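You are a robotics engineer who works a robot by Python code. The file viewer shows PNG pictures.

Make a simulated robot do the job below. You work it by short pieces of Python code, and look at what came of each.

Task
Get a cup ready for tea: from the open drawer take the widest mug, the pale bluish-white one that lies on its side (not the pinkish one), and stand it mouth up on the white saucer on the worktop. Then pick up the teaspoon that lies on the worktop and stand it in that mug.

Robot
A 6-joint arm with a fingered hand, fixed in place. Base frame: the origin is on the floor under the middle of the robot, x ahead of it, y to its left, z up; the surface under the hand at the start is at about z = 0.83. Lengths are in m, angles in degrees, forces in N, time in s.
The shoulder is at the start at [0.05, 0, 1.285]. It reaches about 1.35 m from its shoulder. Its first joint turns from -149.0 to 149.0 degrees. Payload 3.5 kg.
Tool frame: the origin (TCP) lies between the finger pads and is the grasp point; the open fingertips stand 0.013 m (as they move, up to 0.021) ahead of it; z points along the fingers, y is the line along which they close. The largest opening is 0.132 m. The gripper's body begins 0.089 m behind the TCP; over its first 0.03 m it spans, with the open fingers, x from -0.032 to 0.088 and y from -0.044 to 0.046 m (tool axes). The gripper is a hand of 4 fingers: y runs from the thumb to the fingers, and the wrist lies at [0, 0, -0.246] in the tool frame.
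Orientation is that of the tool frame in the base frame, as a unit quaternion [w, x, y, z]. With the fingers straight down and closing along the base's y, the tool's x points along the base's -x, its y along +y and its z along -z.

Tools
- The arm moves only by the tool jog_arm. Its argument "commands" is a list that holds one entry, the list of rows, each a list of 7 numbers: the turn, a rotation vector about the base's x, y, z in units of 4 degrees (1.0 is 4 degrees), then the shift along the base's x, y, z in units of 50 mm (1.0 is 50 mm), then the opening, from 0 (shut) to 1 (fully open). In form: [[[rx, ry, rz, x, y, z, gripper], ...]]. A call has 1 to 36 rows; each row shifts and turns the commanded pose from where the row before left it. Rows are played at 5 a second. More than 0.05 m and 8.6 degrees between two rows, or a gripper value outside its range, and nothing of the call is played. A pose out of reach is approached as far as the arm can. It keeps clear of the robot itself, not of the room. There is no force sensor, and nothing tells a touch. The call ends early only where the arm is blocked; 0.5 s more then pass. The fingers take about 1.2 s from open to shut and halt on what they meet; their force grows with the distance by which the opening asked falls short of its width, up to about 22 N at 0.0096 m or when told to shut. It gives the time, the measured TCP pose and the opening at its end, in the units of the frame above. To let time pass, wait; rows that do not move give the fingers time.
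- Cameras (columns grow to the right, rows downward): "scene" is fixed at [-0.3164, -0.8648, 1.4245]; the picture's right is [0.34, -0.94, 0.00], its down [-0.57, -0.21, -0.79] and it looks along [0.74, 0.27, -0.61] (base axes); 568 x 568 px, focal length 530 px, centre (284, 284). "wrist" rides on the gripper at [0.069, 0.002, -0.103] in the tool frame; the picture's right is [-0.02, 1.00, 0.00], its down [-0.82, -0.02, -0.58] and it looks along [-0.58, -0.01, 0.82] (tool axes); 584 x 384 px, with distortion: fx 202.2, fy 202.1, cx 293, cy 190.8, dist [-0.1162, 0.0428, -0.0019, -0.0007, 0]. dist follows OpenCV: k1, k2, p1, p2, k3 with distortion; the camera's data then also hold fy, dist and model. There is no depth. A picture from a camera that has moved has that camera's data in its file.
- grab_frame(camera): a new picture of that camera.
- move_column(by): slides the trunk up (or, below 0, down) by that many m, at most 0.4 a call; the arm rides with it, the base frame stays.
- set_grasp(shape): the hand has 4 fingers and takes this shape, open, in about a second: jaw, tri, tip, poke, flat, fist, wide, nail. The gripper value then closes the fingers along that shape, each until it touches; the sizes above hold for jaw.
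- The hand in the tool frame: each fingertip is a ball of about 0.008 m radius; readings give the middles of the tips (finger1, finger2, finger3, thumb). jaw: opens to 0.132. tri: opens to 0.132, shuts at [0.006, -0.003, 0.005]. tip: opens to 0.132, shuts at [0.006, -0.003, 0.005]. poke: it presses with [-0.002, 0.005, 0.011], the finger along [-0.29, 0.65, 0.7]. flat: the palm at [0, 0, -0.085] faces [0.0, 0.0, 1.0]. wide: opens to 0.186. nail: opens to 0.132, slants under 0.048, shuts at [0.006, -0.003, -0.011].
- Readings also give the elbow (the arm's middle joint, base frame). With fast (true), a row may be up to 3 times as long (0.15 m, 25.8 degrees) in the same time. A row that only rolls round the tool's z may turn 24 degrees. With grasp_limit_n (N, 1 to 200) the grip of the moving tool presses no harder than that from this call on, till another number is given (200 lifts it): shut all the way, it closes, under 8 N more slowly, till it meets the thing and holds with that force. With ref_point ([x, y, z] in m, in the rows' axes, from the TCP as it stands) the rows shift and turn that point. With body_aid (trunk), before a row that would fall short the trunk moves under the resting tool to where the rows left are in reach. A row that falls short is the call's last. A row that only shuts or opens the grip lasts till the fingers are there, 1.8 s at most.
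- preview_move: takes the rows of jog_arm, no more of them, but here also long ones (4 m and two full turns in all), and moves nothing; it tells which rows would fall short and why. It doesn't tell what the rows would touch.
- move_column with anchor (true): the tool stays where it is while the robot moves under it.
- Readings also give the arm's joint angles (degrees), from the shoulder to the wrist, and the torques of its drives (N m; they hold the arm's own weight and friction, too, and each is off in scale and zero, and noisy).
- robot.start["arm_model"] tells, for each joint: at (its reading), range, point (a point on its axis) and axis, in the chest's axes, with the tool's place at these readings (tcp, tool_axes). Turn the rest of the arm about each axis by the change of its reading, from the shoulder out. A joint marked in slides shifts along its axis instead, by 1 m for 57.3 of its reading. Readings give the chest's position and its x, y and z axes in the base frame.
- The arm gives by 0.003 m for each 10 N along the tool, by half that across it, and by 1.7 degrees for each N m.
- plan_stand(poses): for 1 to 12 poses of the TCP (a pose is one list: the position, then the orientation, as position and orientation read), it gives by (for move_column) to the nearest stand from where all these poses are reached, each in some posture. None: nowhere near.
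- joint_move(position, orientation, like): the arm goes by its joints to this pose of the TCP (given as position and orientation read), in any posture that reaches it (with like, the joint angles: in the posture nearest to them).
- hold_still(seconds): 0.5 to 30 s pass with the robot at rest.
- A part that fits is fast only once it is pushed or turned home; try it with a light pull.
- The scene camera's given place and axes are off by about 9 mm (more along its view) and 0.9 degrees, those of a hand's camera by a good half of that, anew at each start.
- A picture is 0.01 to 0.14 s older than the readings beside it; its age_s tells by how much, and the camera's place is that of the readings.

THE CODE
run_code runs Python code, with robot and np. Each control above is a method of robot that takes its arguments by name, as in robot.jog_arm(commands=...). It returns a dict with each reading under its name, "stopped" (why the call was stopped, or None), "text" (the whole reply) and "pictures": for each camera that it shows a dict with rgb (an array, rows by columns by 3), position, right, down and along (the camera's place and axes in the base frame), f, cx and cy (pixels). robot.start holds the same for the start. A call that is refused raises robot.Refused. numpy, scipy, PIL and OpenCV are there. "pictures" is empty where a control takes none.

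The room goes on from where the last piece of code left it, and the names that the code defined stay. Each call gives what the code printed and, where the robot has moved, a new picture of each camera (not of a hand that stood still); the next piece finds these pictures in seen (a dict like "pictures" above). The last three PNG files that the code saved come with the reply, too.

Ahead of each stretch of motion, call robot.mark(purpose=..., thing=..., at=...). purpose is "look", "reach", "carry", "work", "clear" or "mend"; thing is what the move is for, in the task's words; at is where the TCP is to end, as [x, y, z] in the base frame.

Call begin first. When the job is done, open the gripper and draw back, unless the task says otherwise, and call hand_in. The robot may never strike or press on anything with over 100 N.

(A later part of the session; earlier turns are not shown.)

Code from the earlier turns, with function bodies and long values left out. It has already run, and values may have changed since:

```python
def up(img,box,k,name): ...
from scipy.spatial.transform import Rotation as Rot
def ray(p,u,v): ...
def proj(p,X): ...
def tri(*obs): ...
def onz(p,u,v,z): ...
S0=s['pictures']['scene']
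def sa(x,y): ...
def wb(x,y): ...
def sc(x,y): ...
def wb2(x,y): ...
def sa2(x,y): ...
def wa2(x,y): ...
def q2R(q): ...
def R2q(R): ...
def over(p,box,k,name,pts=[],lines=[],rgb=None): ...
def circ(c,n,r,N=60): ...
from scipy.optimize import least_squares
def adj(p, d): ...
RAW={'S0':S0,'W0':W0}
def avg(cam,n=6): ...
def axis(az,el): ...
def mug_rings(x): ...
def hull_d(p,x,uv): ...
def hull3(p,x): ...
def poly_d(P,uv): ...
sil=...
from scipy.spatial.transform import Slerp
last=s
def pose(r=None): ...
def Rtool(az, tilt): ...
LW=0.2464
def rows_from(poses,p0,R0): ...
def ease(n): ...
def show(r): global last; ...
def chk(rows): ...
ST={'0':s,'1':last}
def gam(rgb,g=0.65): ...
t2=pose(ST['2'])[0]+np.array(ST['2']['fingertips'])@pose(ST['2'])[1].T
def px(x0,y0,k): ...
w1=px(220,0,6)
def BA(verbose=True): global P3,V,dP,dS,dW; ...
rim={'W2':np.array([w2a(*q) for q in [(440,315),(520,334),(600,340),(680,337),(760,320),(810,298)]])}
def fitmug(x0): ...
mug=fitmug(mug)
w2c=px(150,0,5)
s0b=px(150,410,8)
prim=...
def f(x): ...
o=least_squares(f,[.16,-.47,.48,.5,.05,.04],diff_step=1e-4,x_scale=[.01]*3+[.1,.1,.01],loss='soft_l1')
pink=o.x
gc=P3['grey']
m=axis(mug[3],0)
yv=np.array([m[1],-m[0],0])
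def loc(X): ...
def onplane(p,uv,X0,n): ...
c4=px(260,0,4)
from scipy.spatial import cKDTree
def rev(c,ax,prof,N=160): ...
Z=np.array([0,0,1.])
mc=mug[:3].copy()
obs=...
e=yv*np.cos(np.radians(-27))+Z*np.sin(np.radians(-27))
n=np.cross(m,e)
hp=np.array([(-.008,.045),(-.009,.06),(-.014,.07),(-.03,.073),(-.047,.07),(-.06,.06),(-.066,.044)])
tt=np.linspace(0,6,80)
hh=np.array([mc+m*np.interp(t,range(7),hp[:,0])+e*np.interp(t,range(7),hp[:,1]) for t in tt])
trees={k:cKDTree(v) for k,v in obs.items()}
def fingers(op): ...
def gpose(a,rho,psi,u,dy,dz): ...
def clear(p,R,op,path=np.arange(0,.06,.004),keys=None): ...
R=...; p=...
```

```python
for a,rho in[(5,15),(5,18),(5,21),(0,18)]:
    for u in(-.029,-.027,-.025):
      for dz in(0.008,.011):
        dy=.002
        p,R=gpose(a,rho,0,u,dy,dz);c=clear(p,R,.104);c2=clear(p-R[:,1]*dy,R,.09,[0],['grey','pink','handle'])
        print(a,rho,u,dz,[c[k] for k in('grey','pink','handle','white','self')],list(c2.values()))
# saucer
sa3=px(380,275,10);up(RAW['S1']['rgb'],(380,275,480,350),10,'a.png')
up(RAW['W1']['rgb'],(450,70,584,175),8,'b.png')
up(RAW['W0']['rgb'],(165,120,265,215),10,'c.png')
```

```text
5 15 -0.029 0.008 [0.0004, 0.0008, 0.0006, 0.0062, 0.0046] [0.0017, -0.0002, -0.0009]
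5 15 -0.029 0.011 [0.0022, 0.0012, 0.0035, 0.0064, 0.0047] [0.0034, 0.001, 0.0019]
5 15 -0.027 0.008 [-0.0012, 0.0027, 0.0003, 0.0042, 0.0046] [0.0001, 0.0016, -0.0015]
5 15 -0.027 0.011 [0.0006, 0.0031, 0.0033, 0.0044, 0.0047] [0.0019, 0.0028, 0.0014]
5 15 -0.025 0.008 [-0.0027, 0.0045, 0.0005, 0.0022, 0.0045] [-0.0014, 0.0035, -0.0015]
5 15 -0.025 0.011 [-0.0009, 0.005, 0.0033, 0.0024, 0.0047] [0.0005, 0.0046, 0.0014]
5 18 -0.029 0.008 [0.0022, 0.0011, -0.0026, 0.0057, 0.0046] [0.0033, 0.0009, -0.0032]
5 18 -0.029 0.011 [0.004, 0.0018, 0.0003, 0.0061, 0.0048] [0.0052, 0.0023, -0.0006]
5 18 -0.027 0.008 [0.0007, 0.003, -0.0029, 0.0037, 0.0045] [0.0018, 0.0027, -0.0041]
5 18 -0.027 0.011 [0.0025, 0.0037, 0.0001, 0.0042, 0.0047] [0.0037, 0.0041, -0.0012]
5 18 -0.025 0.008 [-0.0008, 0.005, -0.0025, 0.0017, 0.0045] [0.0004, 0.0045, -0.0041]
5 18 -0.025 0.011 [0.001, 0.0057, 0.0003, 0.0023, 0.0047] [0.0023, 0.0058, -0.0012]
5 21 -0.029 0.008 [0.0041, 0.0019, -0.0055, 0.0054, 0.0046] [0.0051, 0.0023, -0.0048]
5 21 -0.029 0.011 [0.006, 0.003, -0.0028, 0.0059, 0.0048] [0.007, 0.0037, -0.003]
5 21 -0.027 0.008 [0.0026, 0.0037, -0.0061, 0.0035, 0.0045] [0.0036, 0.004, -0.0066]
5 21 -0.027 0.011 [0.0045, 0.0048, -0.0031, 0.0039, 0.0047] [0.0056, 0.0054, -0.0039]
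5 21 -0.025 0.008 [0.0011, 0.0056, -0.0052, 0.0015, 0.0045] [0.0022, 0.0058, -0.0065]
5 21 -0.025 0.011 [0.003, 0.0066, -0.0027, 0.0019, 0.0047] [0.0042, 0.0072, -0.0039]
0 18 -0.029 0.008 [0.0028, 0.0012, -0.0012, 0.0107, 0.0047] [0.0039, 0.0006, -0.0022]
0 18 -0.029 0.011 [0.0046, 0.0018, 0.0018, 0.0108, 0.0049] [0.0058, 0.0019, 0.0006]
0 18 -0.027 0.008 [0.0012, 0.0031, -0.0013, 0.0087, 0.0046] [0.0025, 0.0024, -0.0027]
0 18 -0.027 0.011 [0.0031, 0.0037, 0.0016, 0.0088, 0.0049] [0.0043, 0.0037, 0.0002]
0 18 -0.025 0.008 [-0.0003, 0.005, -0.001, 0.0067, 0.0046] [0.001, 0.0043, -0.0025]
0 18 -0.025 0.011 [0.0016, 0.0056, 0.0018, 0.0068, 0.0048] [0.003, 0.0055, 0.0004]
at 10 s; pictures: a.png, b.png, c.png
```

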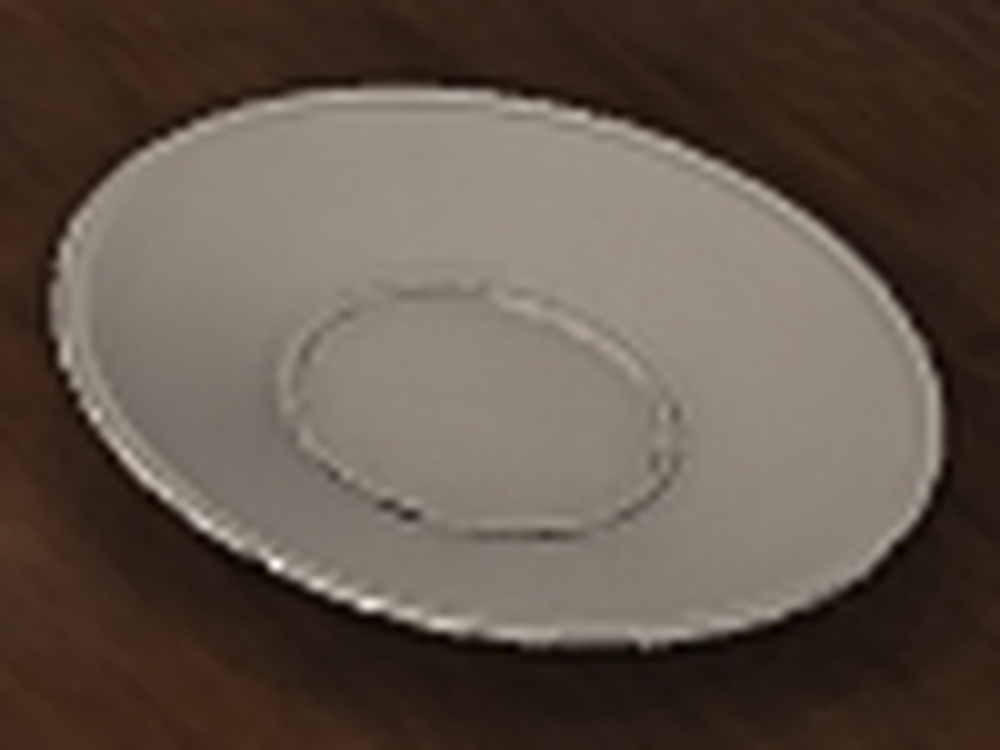

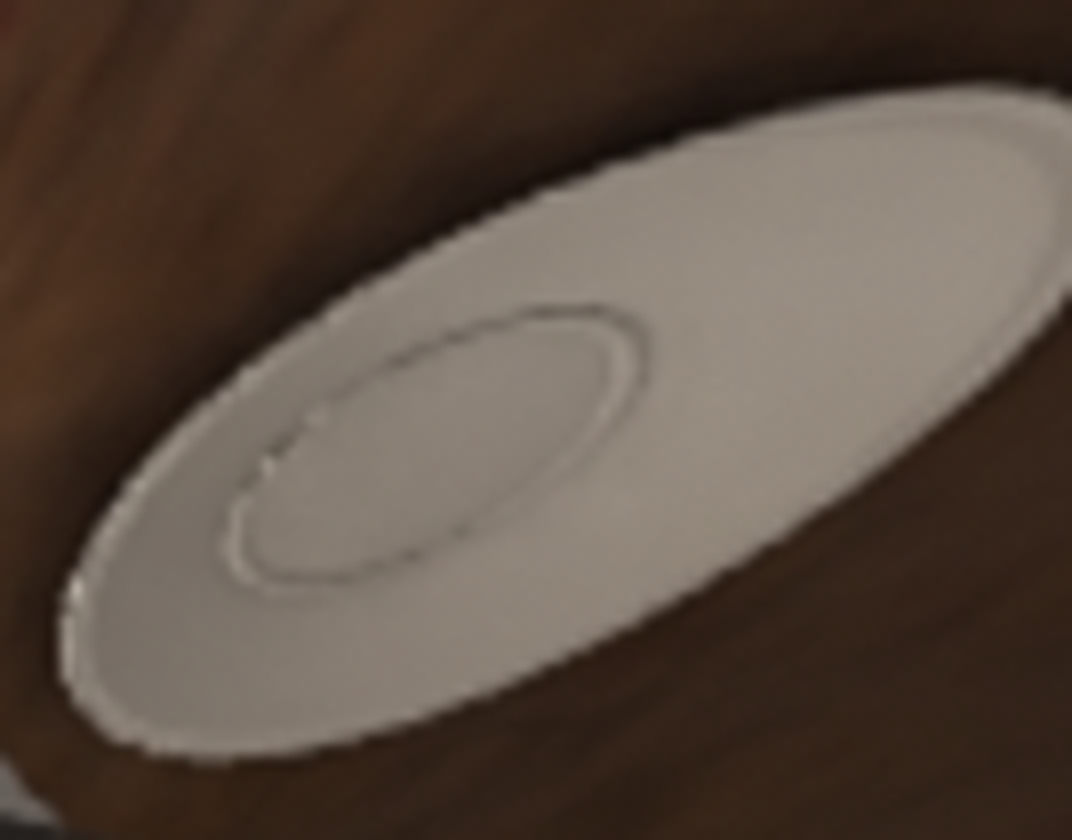

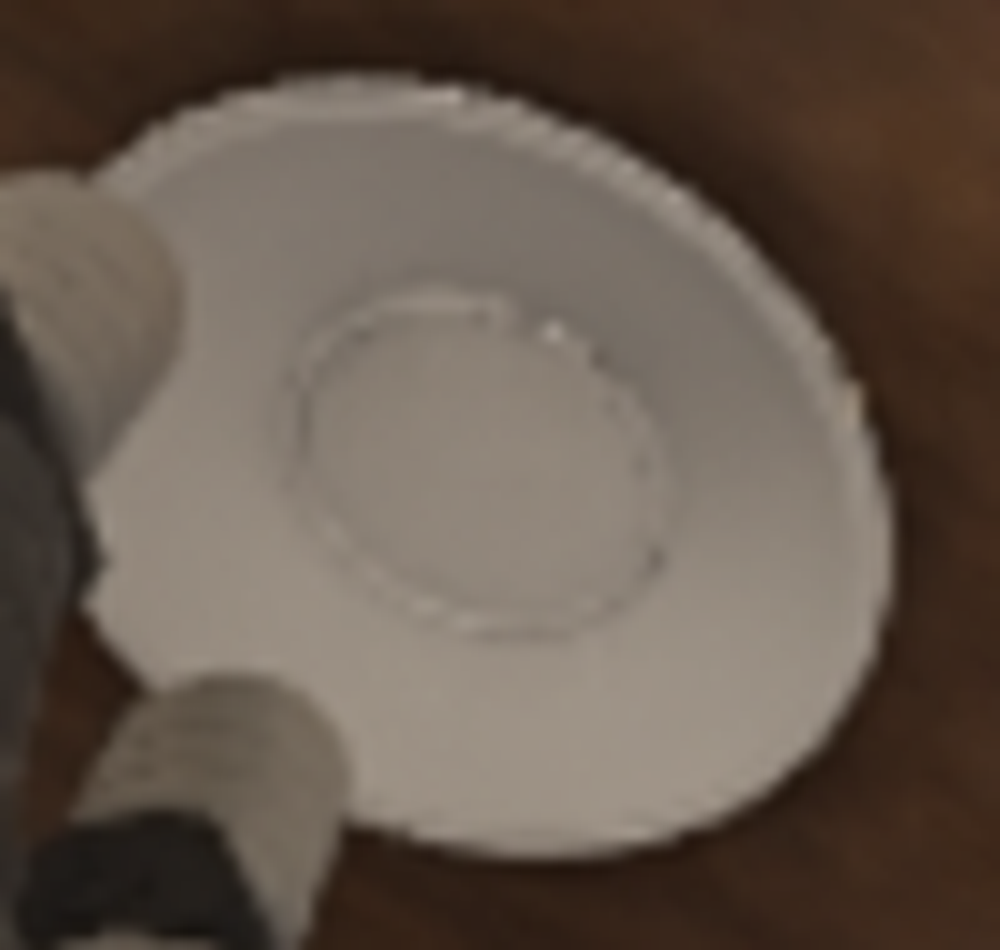

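```python
def wrist(r=None):
    p,R=pose(r);return p-R[:,2]*LW
def path_to(xy,Rg,g0,g1,n,p0=None,R0=None):
    if p0 is None: p0,R0=pose()
    wz=(p0-R0[:,2]*LW)[2];sl=Slerp([0,1],Rot.from_matrix([R0,Rg]));P=[]
    for t in np.clip(ease(n),0,1):
        R=sl(t).as_matrix();P.append((np.r_[p0[:2]+(np.array(xy[:2])-p0[:2])*t,wz+LW*R[2,2]],R,g0+(g1-g0)*t))
    return rows_from(P,p0,R0)
def go(rows,**kw):
    chk(rows);pv=robot.preview_move(commands=[rows]);t=pv['text'].split('\n')[0]
    if not t.startswith('every row'): print('NOT RUN',pv['text']);return False
    show(robot.jog_arm(commands=[rows],**kw));return True
pg,Rg=gpose(3,18,0,-.0275,.002,.0105);print(pg,clear(pg,Rg,.104))
robot.mark(purpose='reach',thing='the pale bluish-white mug',at=[float(v) for v in pg])
if go(path_to(pg,Rg,.85,.785,7)):
    show(robot.move_column(by=float(pg[2]+0.045-last['position'][2])))
    RAW['S3']=avg('scene',3);RAW['W3']=avg('wrist',4);ST['3']=last
    p,R=pose();print('err',loc(p)-loc(pg),Rot.from_matrix(R@Rg.T).as_rotvec(degrees=True))
    BA(False)
    t3=p+np.array(last['fingertips'])@R.T
    over(V['W3'],(100,0,480,260),3,'a.png',lines=[hull3(V['W3'],mug),mug_rings(mug)[0],circ(pink[:3],axis(pink[3],pink[4]),pink[5]),circ(np.r_[gc[:2],.47],Z,.0433),circ(np.r_[gc[:2],.5],Z,.039)],rgb=gam(RAW['W3']['rgb'],.6))
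    over(V['S3'],(150,390,280,520),8,'b.png',lines=[circ(t,t-S0['position'],.008) for t in t3],rgb=gam(RAW['S3']['rgb'],.6))
```

```text
[ 0.24995375 -0.53078254  0.49836806] {'grey': 0.0028, 'white': 0.0066, 'yellow': 0.0283, 'pink': 0.0031, 'handle': 0.0002, 'self': 0.0047}
7 rows; max turn 4.17 max step 0.0025
time_s: 12.0
position: [0.2494, -0.5319, 0.6502]
orientation: [-0.137, 0.92, 0.359, -0.079]
opening: 0.1025
shape: jaw
fingertips: [[0.0175, 0.0593, 0.0049], [-0.0182, 0.0604, 0.0051], [-0.0182, -0.0604, 0.0059], [0.0174, -0.0597, 0.005]]
joint angles: [66.0, 0.0, 4.4, 4.4, -8.5, -106.0, -19.9]
joint torques: [-0.5, -0.19, 0.03, 0.03, -0.23, -0.43, 0.02]
elbow: [0.2691, -0.4878, 0.8861]
joints allow a turn about the tool's z of: [0.0, 0.0]
trunk travel left (down, up): [-0.55, 0.42]
chest position: [-0.0007, -0.0002, 0.8849]
chest axes: [[1.0, 0.0, 0.0], [0.0, 1.0, 0.0], [0.0, 0.0, 1.0]]
time_s: 13.8
position: [0.2483, -0.5323, 0.5436]
orientation: [-0.137, 0.92, 0.359, -0.079]
opening: 0.1025
shape: jaw
fingertips: [[0.0175, 0.0593, 0.0049], [-0.0182, 0.0604, 0.0051], [-0.0182, -0.0604, 0.0059], [0.0174, -0.0597, 0.005]]
joint angles: [66.0, 0.0, 4.4, 4.4, -8.6, -106.0, -19.8]
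joint torques: [0.1, -0.18, -0.22, -0.09, -0.08, -0.27, 0.0]
elbow: [0.2678, -0.4854, 0.778]
trunk travel left (down, up): [-0.443, 0.527]
chest position: [0.0001, 0.0003, 0.7773]
chest axes: [[1.0, 0.0, 0.0], [0.0, 1.0, 0.0], [0.0, 0.0, 1.0]]
err [[-0.0022  0.      0.0452]] [ 0.0946023  -0.13105793 -0.37496127]
at 14 s; pictures: scene, wrist, a.png, b.png
```

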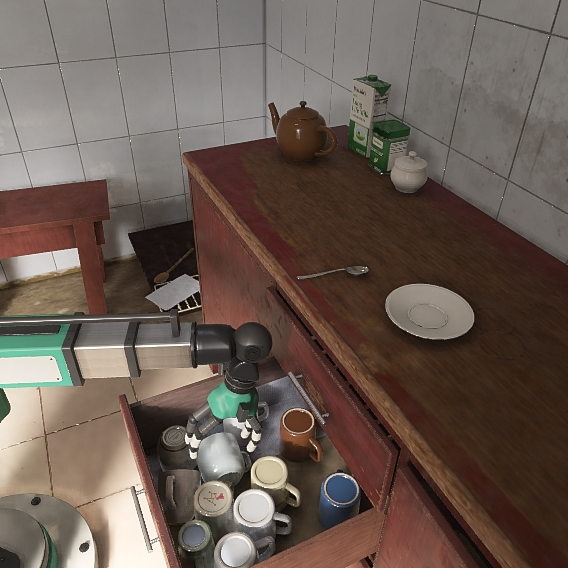

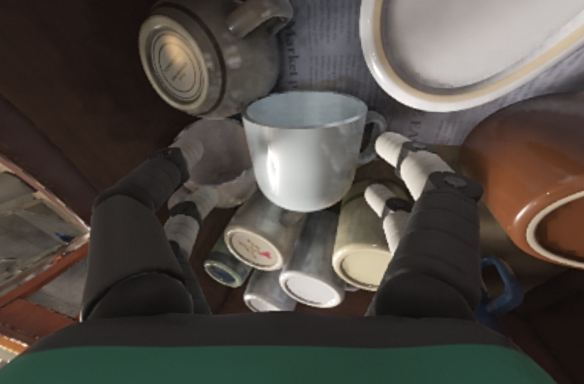

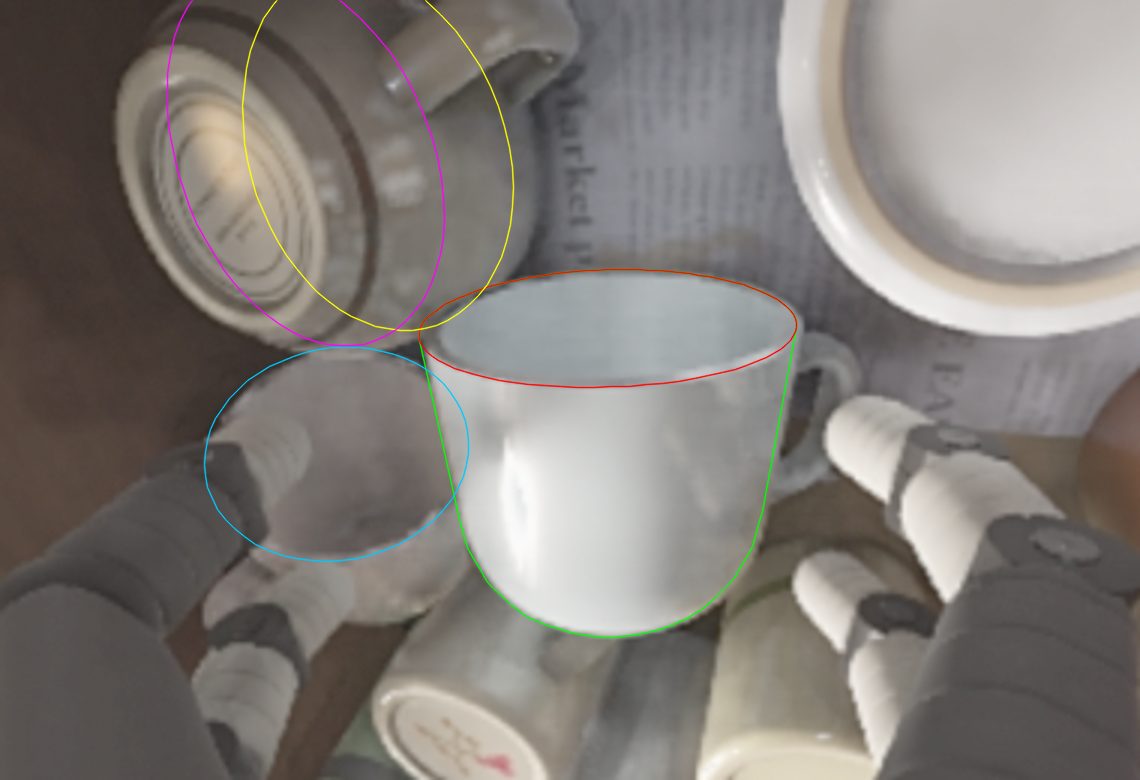

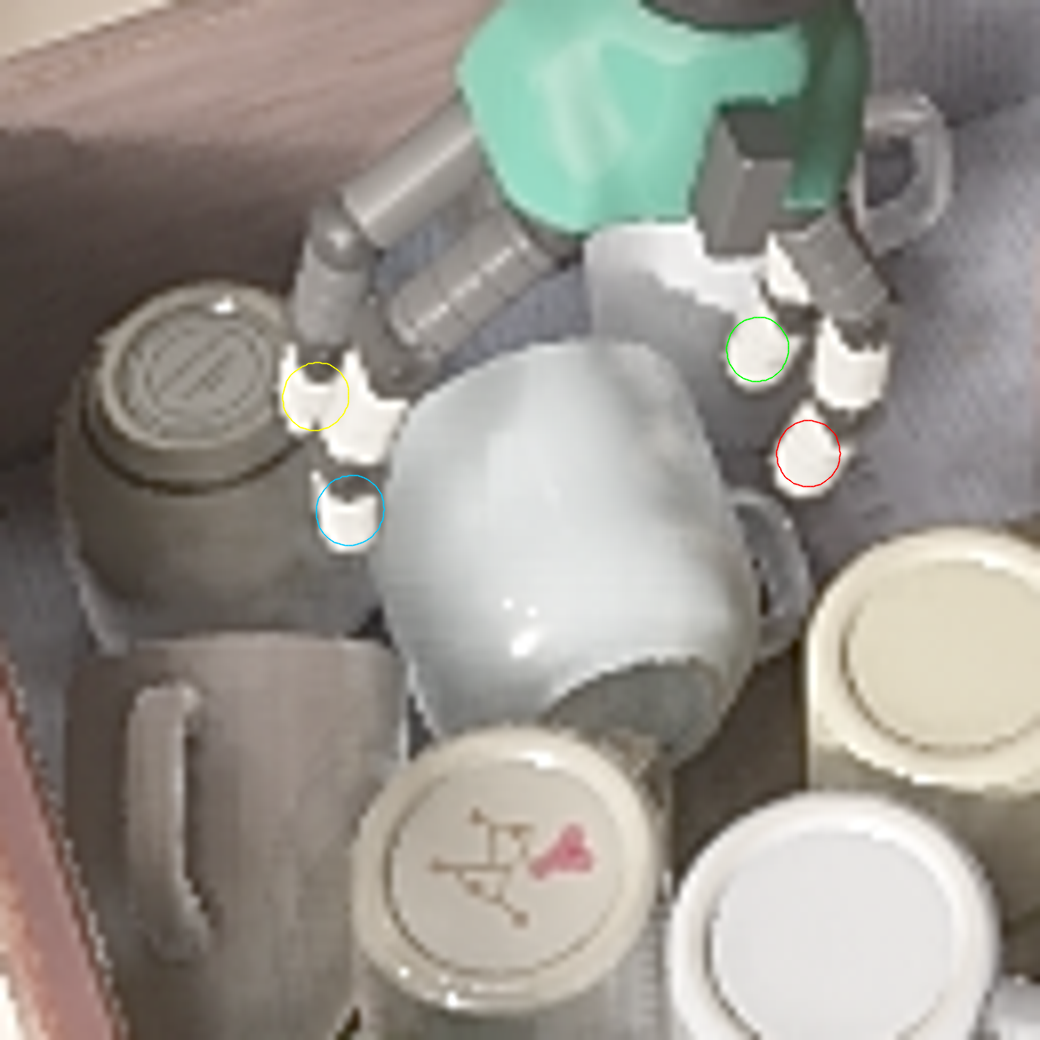

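```python
d=m*0.002/.05
show(robot.jog_arm(commands=[[[0,0,0,float(d[0]),float(d[1]),0,.785]]]))
p,R=pose();print('err',loc(p)-loc(pg))
show(robot.move_column(by=float(pg[2]-p[2])))
RAW['S4']=avg('scene',3);RAW['W4']=avg('wrist',4);ST['4']=last
p,R=pose();print('err',loc(p)-loc(pg),Rot.from_matrix(R@Rg.T).as_rotvec(degrees=True))
BA(False)
t4=p+np.array(last['fingertips'])@R.T
over(V['W4'],(100,0,480,300),3,'a.png',lines=[hull3(V['W4'],mug),mug_rings(mug)[0],circ(pink[:3],axis(pink[3],pink[4]),pink[5]),circ(np.r_[gc[:2],.526],Z,.025)],rgb=gam(RAW['W4']['rgb'],.6))
over(V['S4'],(150,400,280,530),8,'b.png',lines=[circ(t,t-S0['position'],.008) for t in t4],rgb=gam(RAW['S4']['rgb'],.7))
```

```text
time_s: 14.2
position: [0.2501, -0.5301, 0.5437]
orientation: [-0.137, 0.92, 0.359, -0.079]
opening: 0.1025
shape: jaw
fingertips: [[0.0175, 0.0593, 0.0049], [-0.0182, 0.0604, 0.0051], [-0.0182, -0.0604, 0.0059], [0.0174, -0.0597, 0.005]]
joint angles: [65.8, 0.0, 4.4, 4.4, -8.5, -106.1, -19.6]
joint torques: [-0.08, -0.18, 0.13, 0.06, -0.13, -0.35, 0.03]
elbow: [0.271, -0.4851, 0.7778]
joints allow a turn about the tool's z of: [190.0, -150.0]
trunk travel left (down, up): [-0.443, 0.527]
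chest position: [0.0001, 0.0003, 0.7773]
chest axes: [[1.0, 0.0, 0.0], [0.0, 1.0, 0.0], [0.0, 0.0, 1.0]]
err [[ 0.0006 -0.0004  0.0453]]
time_s: 15.4
position: [0.2508, -0.5301, 0.4983]
orientation: [-0.137, 0.919, 0.36, -0.079]
opening: 0.1028
shape: jaw
fingertips: [[0.0175, 0.0593, 0.0049], [-0.0182, 0.0604, 0.0051], [-0.0182, -0.0604, 0.0059], [0.0174, -0.0597, 0.005]]
joint angles: [65.8, 0.0, 4.4, 4.4, -8.5, -106.1, -19.7]
joint torques: [-0.34, -0.17, -0.61, -0.47, -0.03, -0.31, 0.06]
elbow: [0.2658, -0.4867, 0.7325]
trunk travel left (down, up): [-0.397, 0.573]
chest position: [-0.0005, 0.0001, 0.7325]
chest axes: [[1.0, 0.0, 0.0], [0.0, 1.0, 0.0], [0.0, 0.0, 1.0]]
err [[ 1.1e-03  1.0e-04 -1.0e-04]] [ 0.11954986 -0.13750371 -0.2283821 ]
at 15 s; pictures: scene, wrist, a.png, b.png
```

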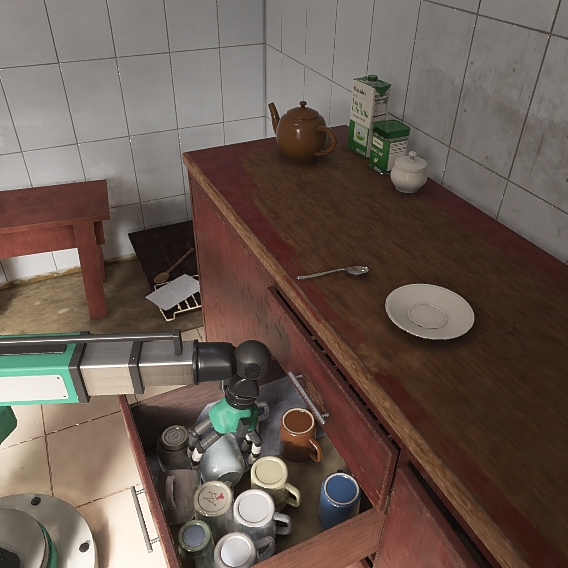

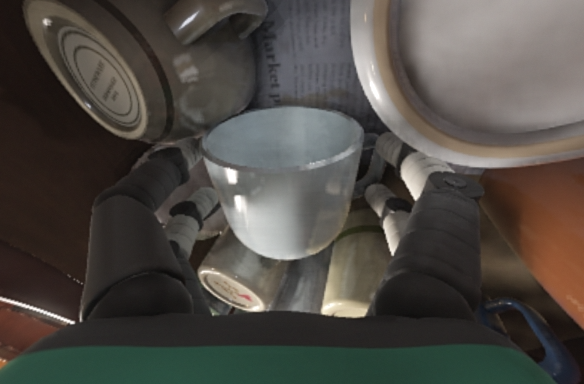

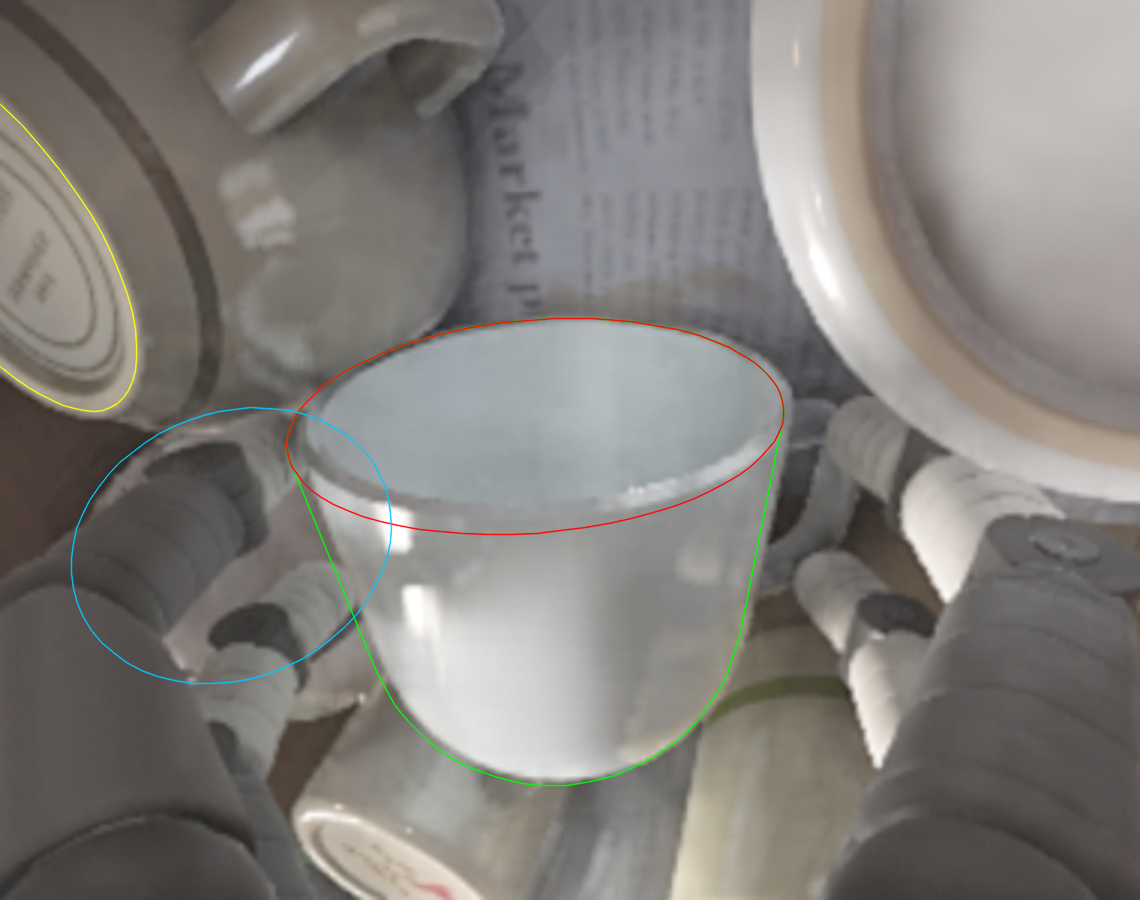

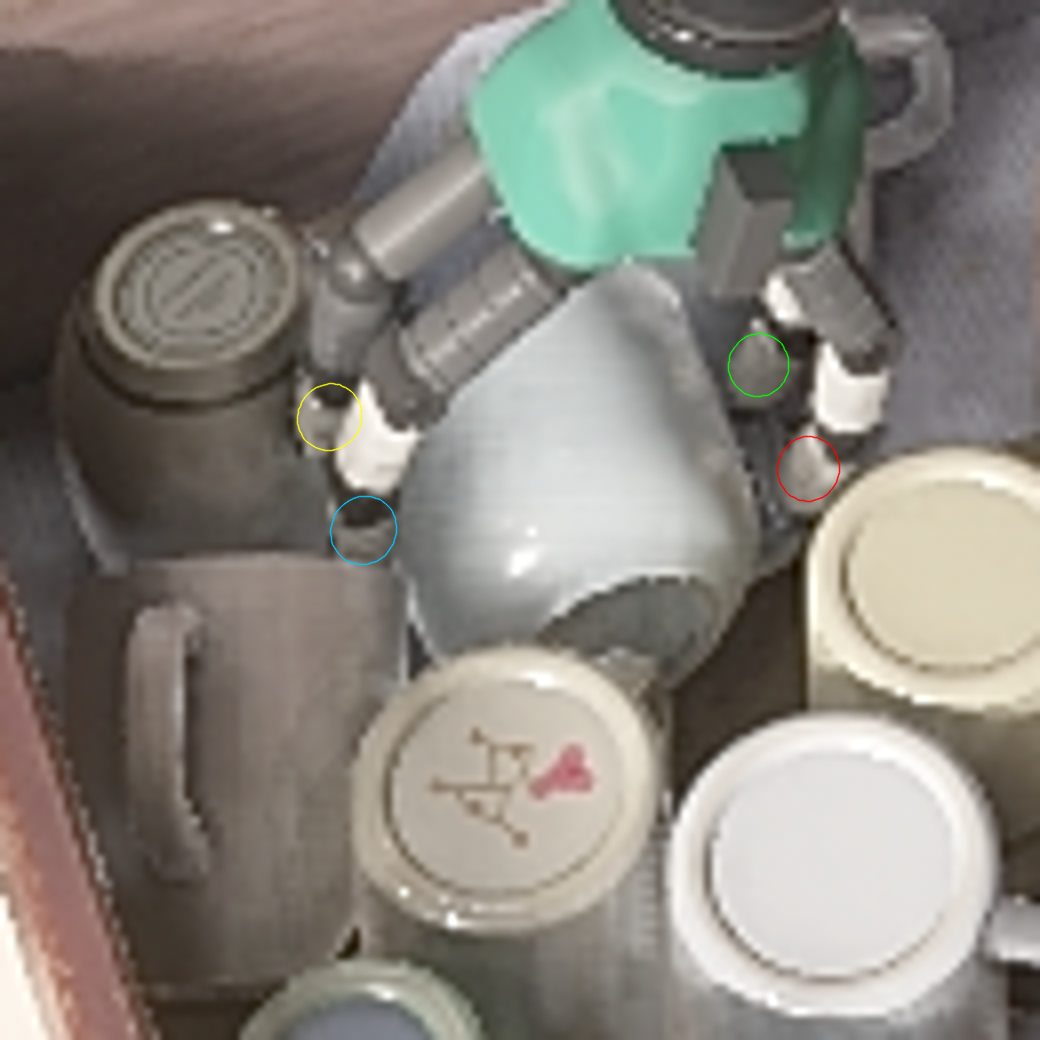

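```python
w4=px(100,0,3)
sil['W4']=np.array([w4(*q) for q in [(302,420),(340,375),(420,338),(500,321),(590,316),(690,329),(760,358),(791,400),(780,500),(757,600),(730,680),(690,735),(620,772),(550,780),(480,767),(420,728),(385,675),(350,590),(318,500)]])
rim['W4']=np.array([w4(*q) for q in [(340,478),(400,503),(480,514),(560,512),(640,498),(720,468),(770,432)]])
sil['W3']=np.array([w4(*q) for q in [(424,325),(460,292),(540,273),(620,268),(700,274),(770,296),(800,322),(785,440),(760,535),(720,600),(660,630),(600,635),(530,615),(480,570),(455,490),(435,400)]])
rim['W3']=np.array([w4(*q) for q in [(470,368),(540,381),(620,382),(700,372),(770,348)]])
mug_old=mug.copy()
mug=fitmug(mug);print(mug.round(4),np.degrees(mug[3:5]))
p,R=pose();ma=axis(mug[3],mug[4])
print('mouth centre in tool',(mug[:3]-p)@R,'axis in tool',ma@R)
over(V['W4'],(150,70,430,290),4,'a.png',lines=[hull3(V['W4'],mug),mug_rings(mug)[0]],rgb=gam(RAW['W4']['rgb'],.6))
```

```text
[ 1.3  3.4  1.8  2.   1.   0.8 -1.4 -2.3 -2.7 -3.6 -3.1 -1.9 -0.2  1.
  1.  -1.1  0.3  0.2 -0.1 -0.9 -1.6  1.   0.3 -0.6 -1.8 -2.5 -2.1 -2.6
  0.4  0.7  0.5 -1.8 -2.4 -0.9 -0.4 -0.9 -1.  -0.6 -0.5 -0.6 -0.4 -1.
  1.1  0.2 -0.2 -0.1 -0.1 -0.5  0.4  1.2  0.8 -0.1 -0.2 -0.3 -1.2  1.8
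  0.6  0.2  0.8 -2.1 -0.3  0.3  0.1  0.2  0.3  0.9  1.1  5.1  3.4 -0.
  1.1  0.  -1.2 -0.8 -0.2 -0.6  0.6 -1.1  0.5  2.7  1.2  0.3 -0.2 -2.2
 -0.5  3.8 -0.2  1.5  1.2  0.9  0.1  0.8  0.4  1.4  0.2  0.4  0.4  0.5
  0.5  0.6  1.7  1.3  1.4  1.5  0.9  0.9  1.3  0.8  0.8  0.9  1.3  1.8
  0.   2.9  2.6  2.   1.   0.1  1.1  0.2  0.6]
[ 0.2669 -0.5088  0.4868  0.7409  0.0328  0.0464  0.0456  0.0817  0.0255
  0.0256] [42.44847309  1.88181837]
mouth centre in tool [ 0.02677732 -0.00112671  0.01111764] axis in tool [ 0.9967571  -0.01196526 -0.07957458]
at 15 s; pictures: a.png
```

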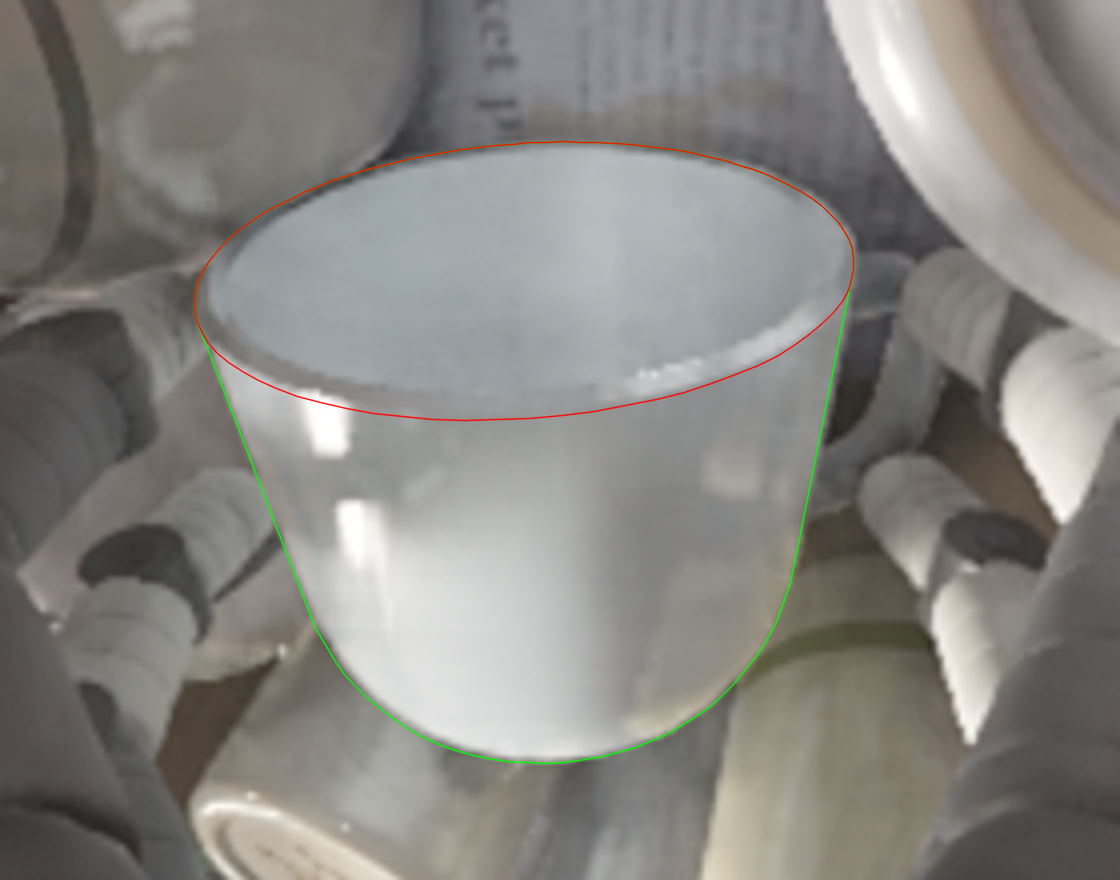

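```python
show(robot.jog_arm(commands=[[[0,0,0,0,0,0,0]]]))
RAW['S5']=avg('scene',2);RAW['W5']=avg('wrist',3);ST['5']=last
up(gam(RAW['W5']['rgb'],.6),(150,70,430,290),4,'a.png')
up(gam(RAW['S5']['rgb'],.7),(150,400,280,530),8,'b.png')
```

```text
time_s: 16.5
position: [0.251, -0.5302, 0.4981]
orientation: [-0.137, 0.92, 0.359, -0.079]
opening: 0.0869
shape: jaw
fingertips: [[0.0182, 0.05, 0.0049], [-0.0178, 0.0506, 0.0048], [-0.0183, -0.0522, 0.005], [0.0181, -0.0532, 0.0044]]
joint angles: [65.8, 0.0, 4.4, 4.4, -8.5, -106.0, -19.7]
joint torques: [0.07, -0.18, -0.51, -0.38, -0.17, -0.41, -0.03]
elbow: [0.2696, -0.4871, 0.7327]
joints allow a turn about the tool's z of: [190.0, -150.0]
trunk travel left (down, up): [-0.397, 0.573]
chest position: [-0.0005, 0.0001, 0.7325]
chest axes: [[1.0, 0.0, 0.0], [0.0, 1.0, 0.0], [0.0, 0.0, 1.0]]
at 16 s; pictures: scene, wrist, a.png, b.png
```

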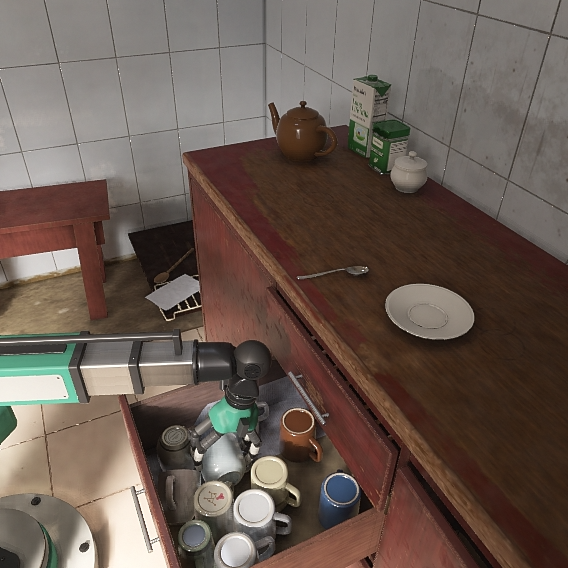

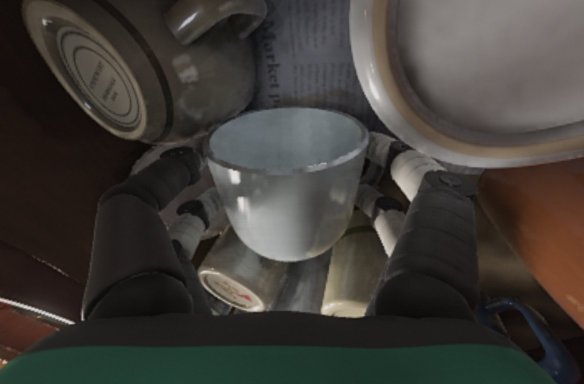

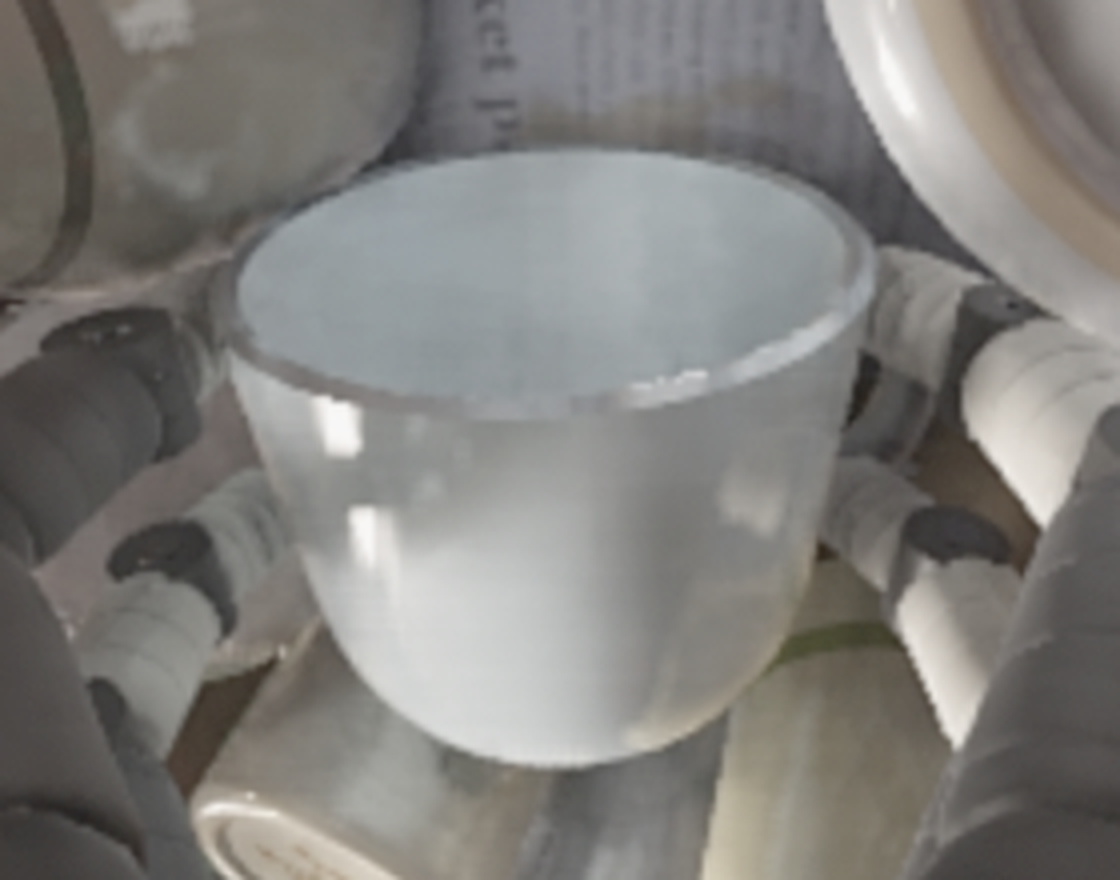

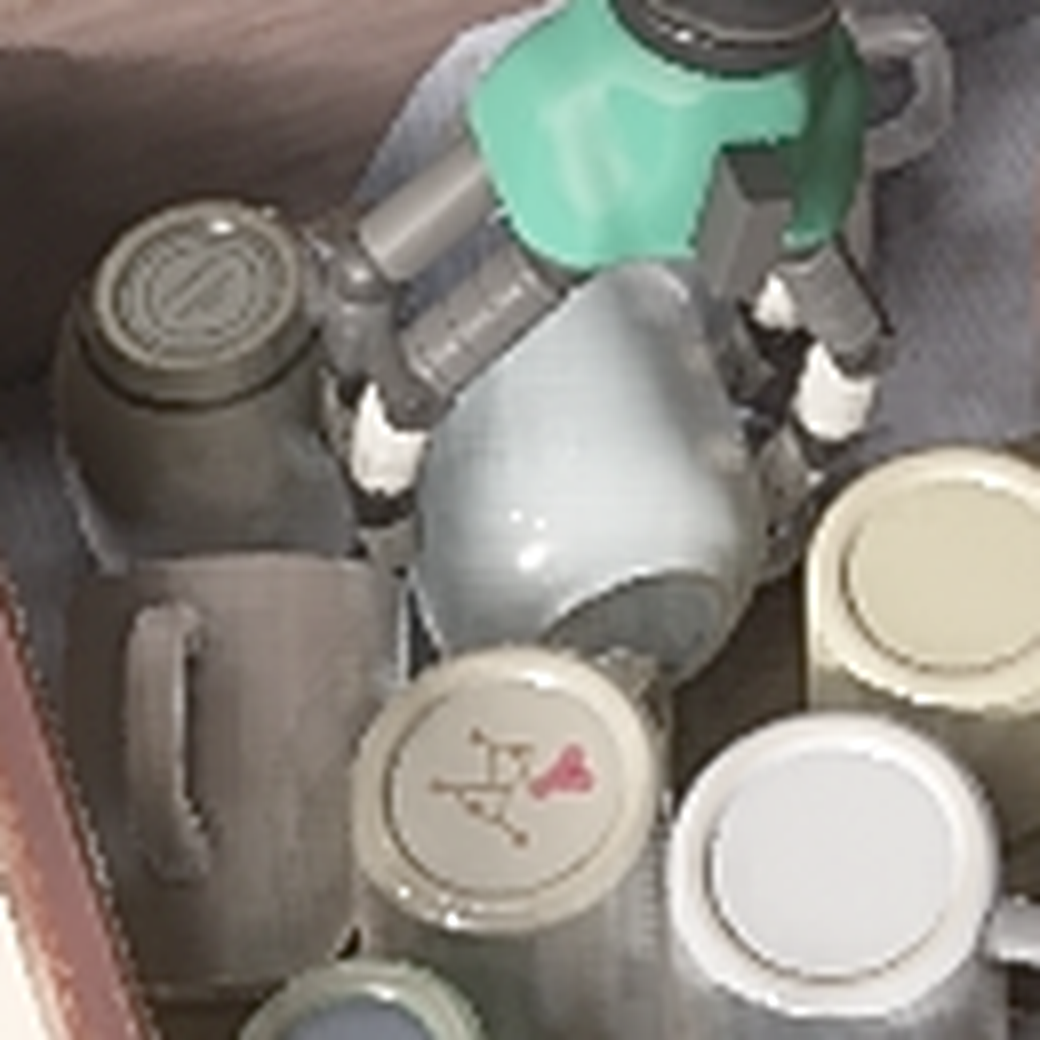

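```python
robot.mark(purpose='carry',thing='the pale bluish-white mug',at=[0.412,-0.859,0.892])
show(robot.move_column(by=0.07))
RAW['S6']=avg('scene',2);RAW['W6']=avg('wrist',3);ST['6']=last
up(gam(RAW['W6']['rgb'],.6),(150,70,430,290),4,'a.png')
up(gam(RAW['S6']['rgb'],.7),(150,400,280,530),8,'b.png')
```

```text
time_s: 17.8
position: [0.249, -0.5301, 0.5697]
orientation: [-0.135, 0.92, 0.36, -0.078]
opening: 0.0767
shape: jaw
fingertips: [[0.0177, 0.0488, 0.0054], [-0.0183, 0.0421, 0.0049], [-0.0169, -0.0436, 0.0047], [0.0198, -0.0502, 0.0046]]
joint angles: [65.8, 0.0, 4.4, 4.4, -8.4, -106.0, -19.7]
joint torques: [-0.41, -0.18, 0.34, 0.43, -0.35, -0.65, 0.02]
elbow: [0.2689, -0.4847, 0.7983]
trunk travel left (down, up): [-0.467, 0.503]
chest position: [0.0012, 0.0005, 0.8034]
chest axes: [[1.0, 0.0, 0.0], [0.0, 1.0, 0.0001], [0.0, -0.0001, 1.0]]
at 18 s; pictures: scene, wrist, a.png, b.png
```

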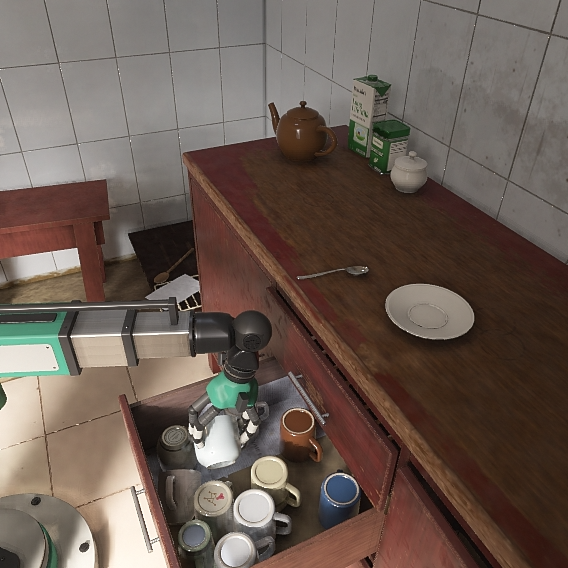

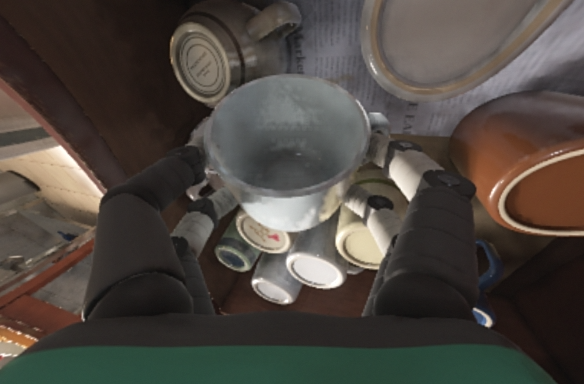

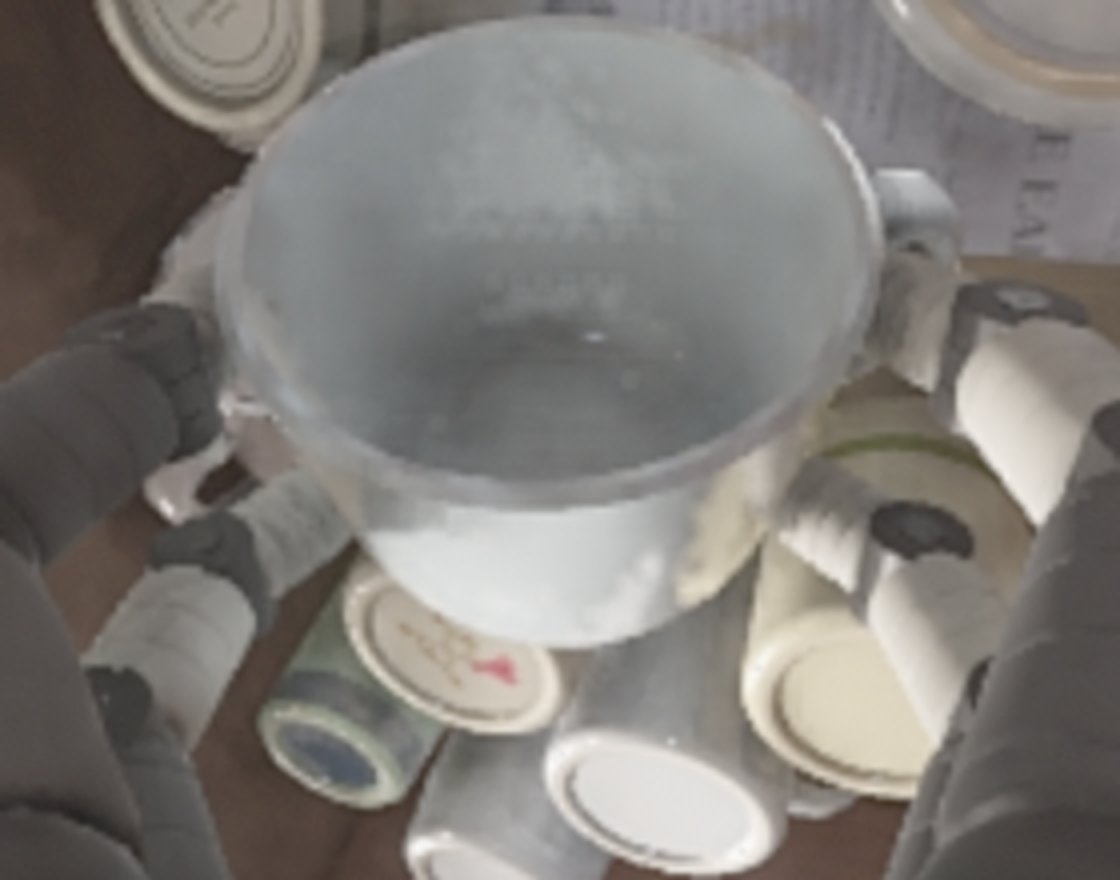

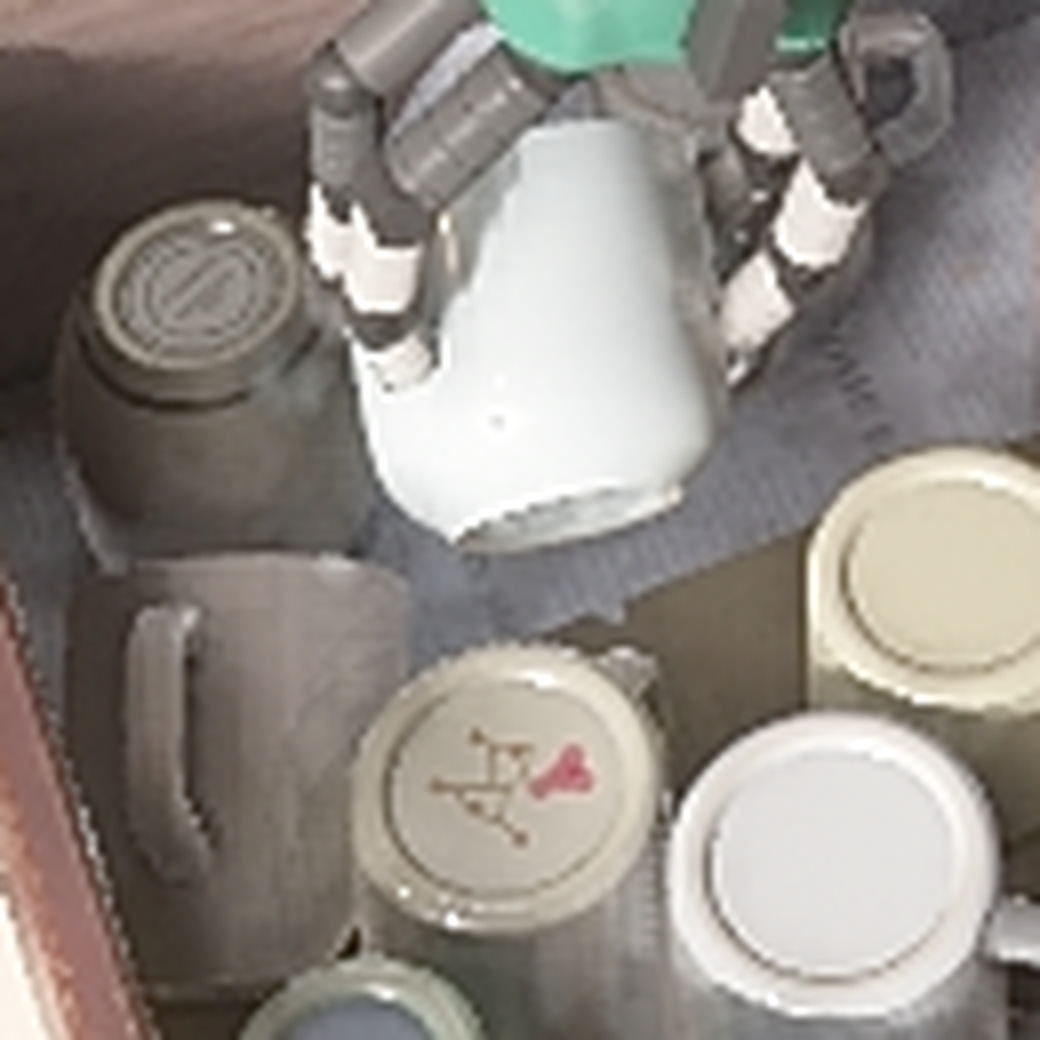

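```python
w6=px(150,70,4);s6=px(150,400,8)
def Wv(raw): return adj(raw,dW)
def Sv(raw): return adj(raw,dS)
shape=np.array([.046,.045,.082,.025,.027])
def fitpose(x0,sils,rims=(),foots=(),pr=True):
    def f(y):
        x=np.r_[y,shape];r=[hull_d(p,x,np.array(uv))/.5 for p,uv in sils]
        r+=[poly_d(proj(p,circ(x[:3],axis(x[3],x[4]),x[5]-.002,120)),np.array(uv))/.7 for p,uv in rims]
        r+=[poly_d(proj(p,mug_rings(x)[-1]),np.array(uv))/.7 for p,uv in foots]
        return np.concatenate(r)
    o=least_squares(f,x0,x_scale=[.01]*3+[.1,.1],diff_step=1e-4,loss='soft_l1')
    if pr: print(o.fun.round(1))
    return np.r_[o.x,shape]
W6=Wv(RAW['W6']);S6=Sv(RAW['S6'])
mg6=fitpose([.265,-.51,.56,.74,.45],[(W6,[w6(*q) for q in [(214,270),(250,165),(340,75),(450,28),(560,15),(680,33),(790,95),(860,170),(882,250),(820,420),(755,555),(680,620),(570,647),(460,620),(380,560),(300,460)]]),
 (S6,[s6(*q) for q in [(365,420),(385,480),(430,530),(480,552),(580,540),(680,497),(718,440),(722,330),(700,220),(560,122),(620,121)]])],
 [(W6,[w6(*q) for q in [(300,415),(400,468),(520,493),(640,483),(760,425),(850,325)]])],
 [(S6,[s6(*q) for q in [(458,542),(520,512),(600,492),(660,487)]])])
p,R=pose();ma=axis(mg6[3],mg6[4]);print(mg6.round(4),np.degrees(mg6[3:5]))
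print('mouth centre in tool',(mg6[:3]-p)@R,'axis in tool',ma@R)
T=p+np.array(last['fingertips'])@R.T
for t in T:
    d=t-mg6[:3];h=d@ma;rad=d-h*ma;print('tip depth from rim',round(-h,4),'radius',round(np.linalg.norm(rad),4),'radial in tool',(rad@R).round(4))
X=np.vstack(mug_rings(mg6));print('lowest',loc(X[X[:,2].argmin()]))
over(W6,(150,50,430,290),4,'a.png',lines=[hull3(W6,mg6),mug_rings(mg6)[0]],rgb=gam(seen['wrist']['rgb'],.6))
over(S6,(150,400,280,530),8,'b.png',lines=[hull3(S6,mg6)],rgb=seen['scene']['rgb'])
```

```text
[ 0.7 -0.7  0.5  0.7  0.2 -0.2 -3.   0.1  1.   0.3  3.6  2.3  0.1 -2.9
 -1.9  1.7  1.5  0.4 -0.1  2.2  2.2 -0.4 -2.9 -2.5 -3.7  1.2  0.3  0.2
  1.1  0.2  0.8  0.8  0.3  2.8  0.8  0.6  0.4]
[ 0.2729 -0.5091  0.5613  0.5923  0.4177  0.046   0.045   0.082   0.025
  0.027 ] [33.93736648 23.93201575]
mouth centre in tool [0.03219247 0.00310198 0.00627687] axis in tool [ 0.88247114  0.00321561 -0.47035555]
tip depth from rim 0.0122 radius 0.0464 radial in tool [-0.0037  0.0457 -0.0066]
tip depth from rim 0.0438 radius 0.0464 radial in tool [-0.0119  0.0391 -0.022 ]
tip depth from rim 0.0427 radius 0.0526 radial in tool [-0.0114 -0.0466 -0.0217]
tip depth from rim 0.0103 radius 0.0538 radial in tool [-0.0033 -0.0533 -0.0065]
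lowest [[-0.0409 -0.0011  0.4948]]
at 18 s; pictures: a.png, b.png
```

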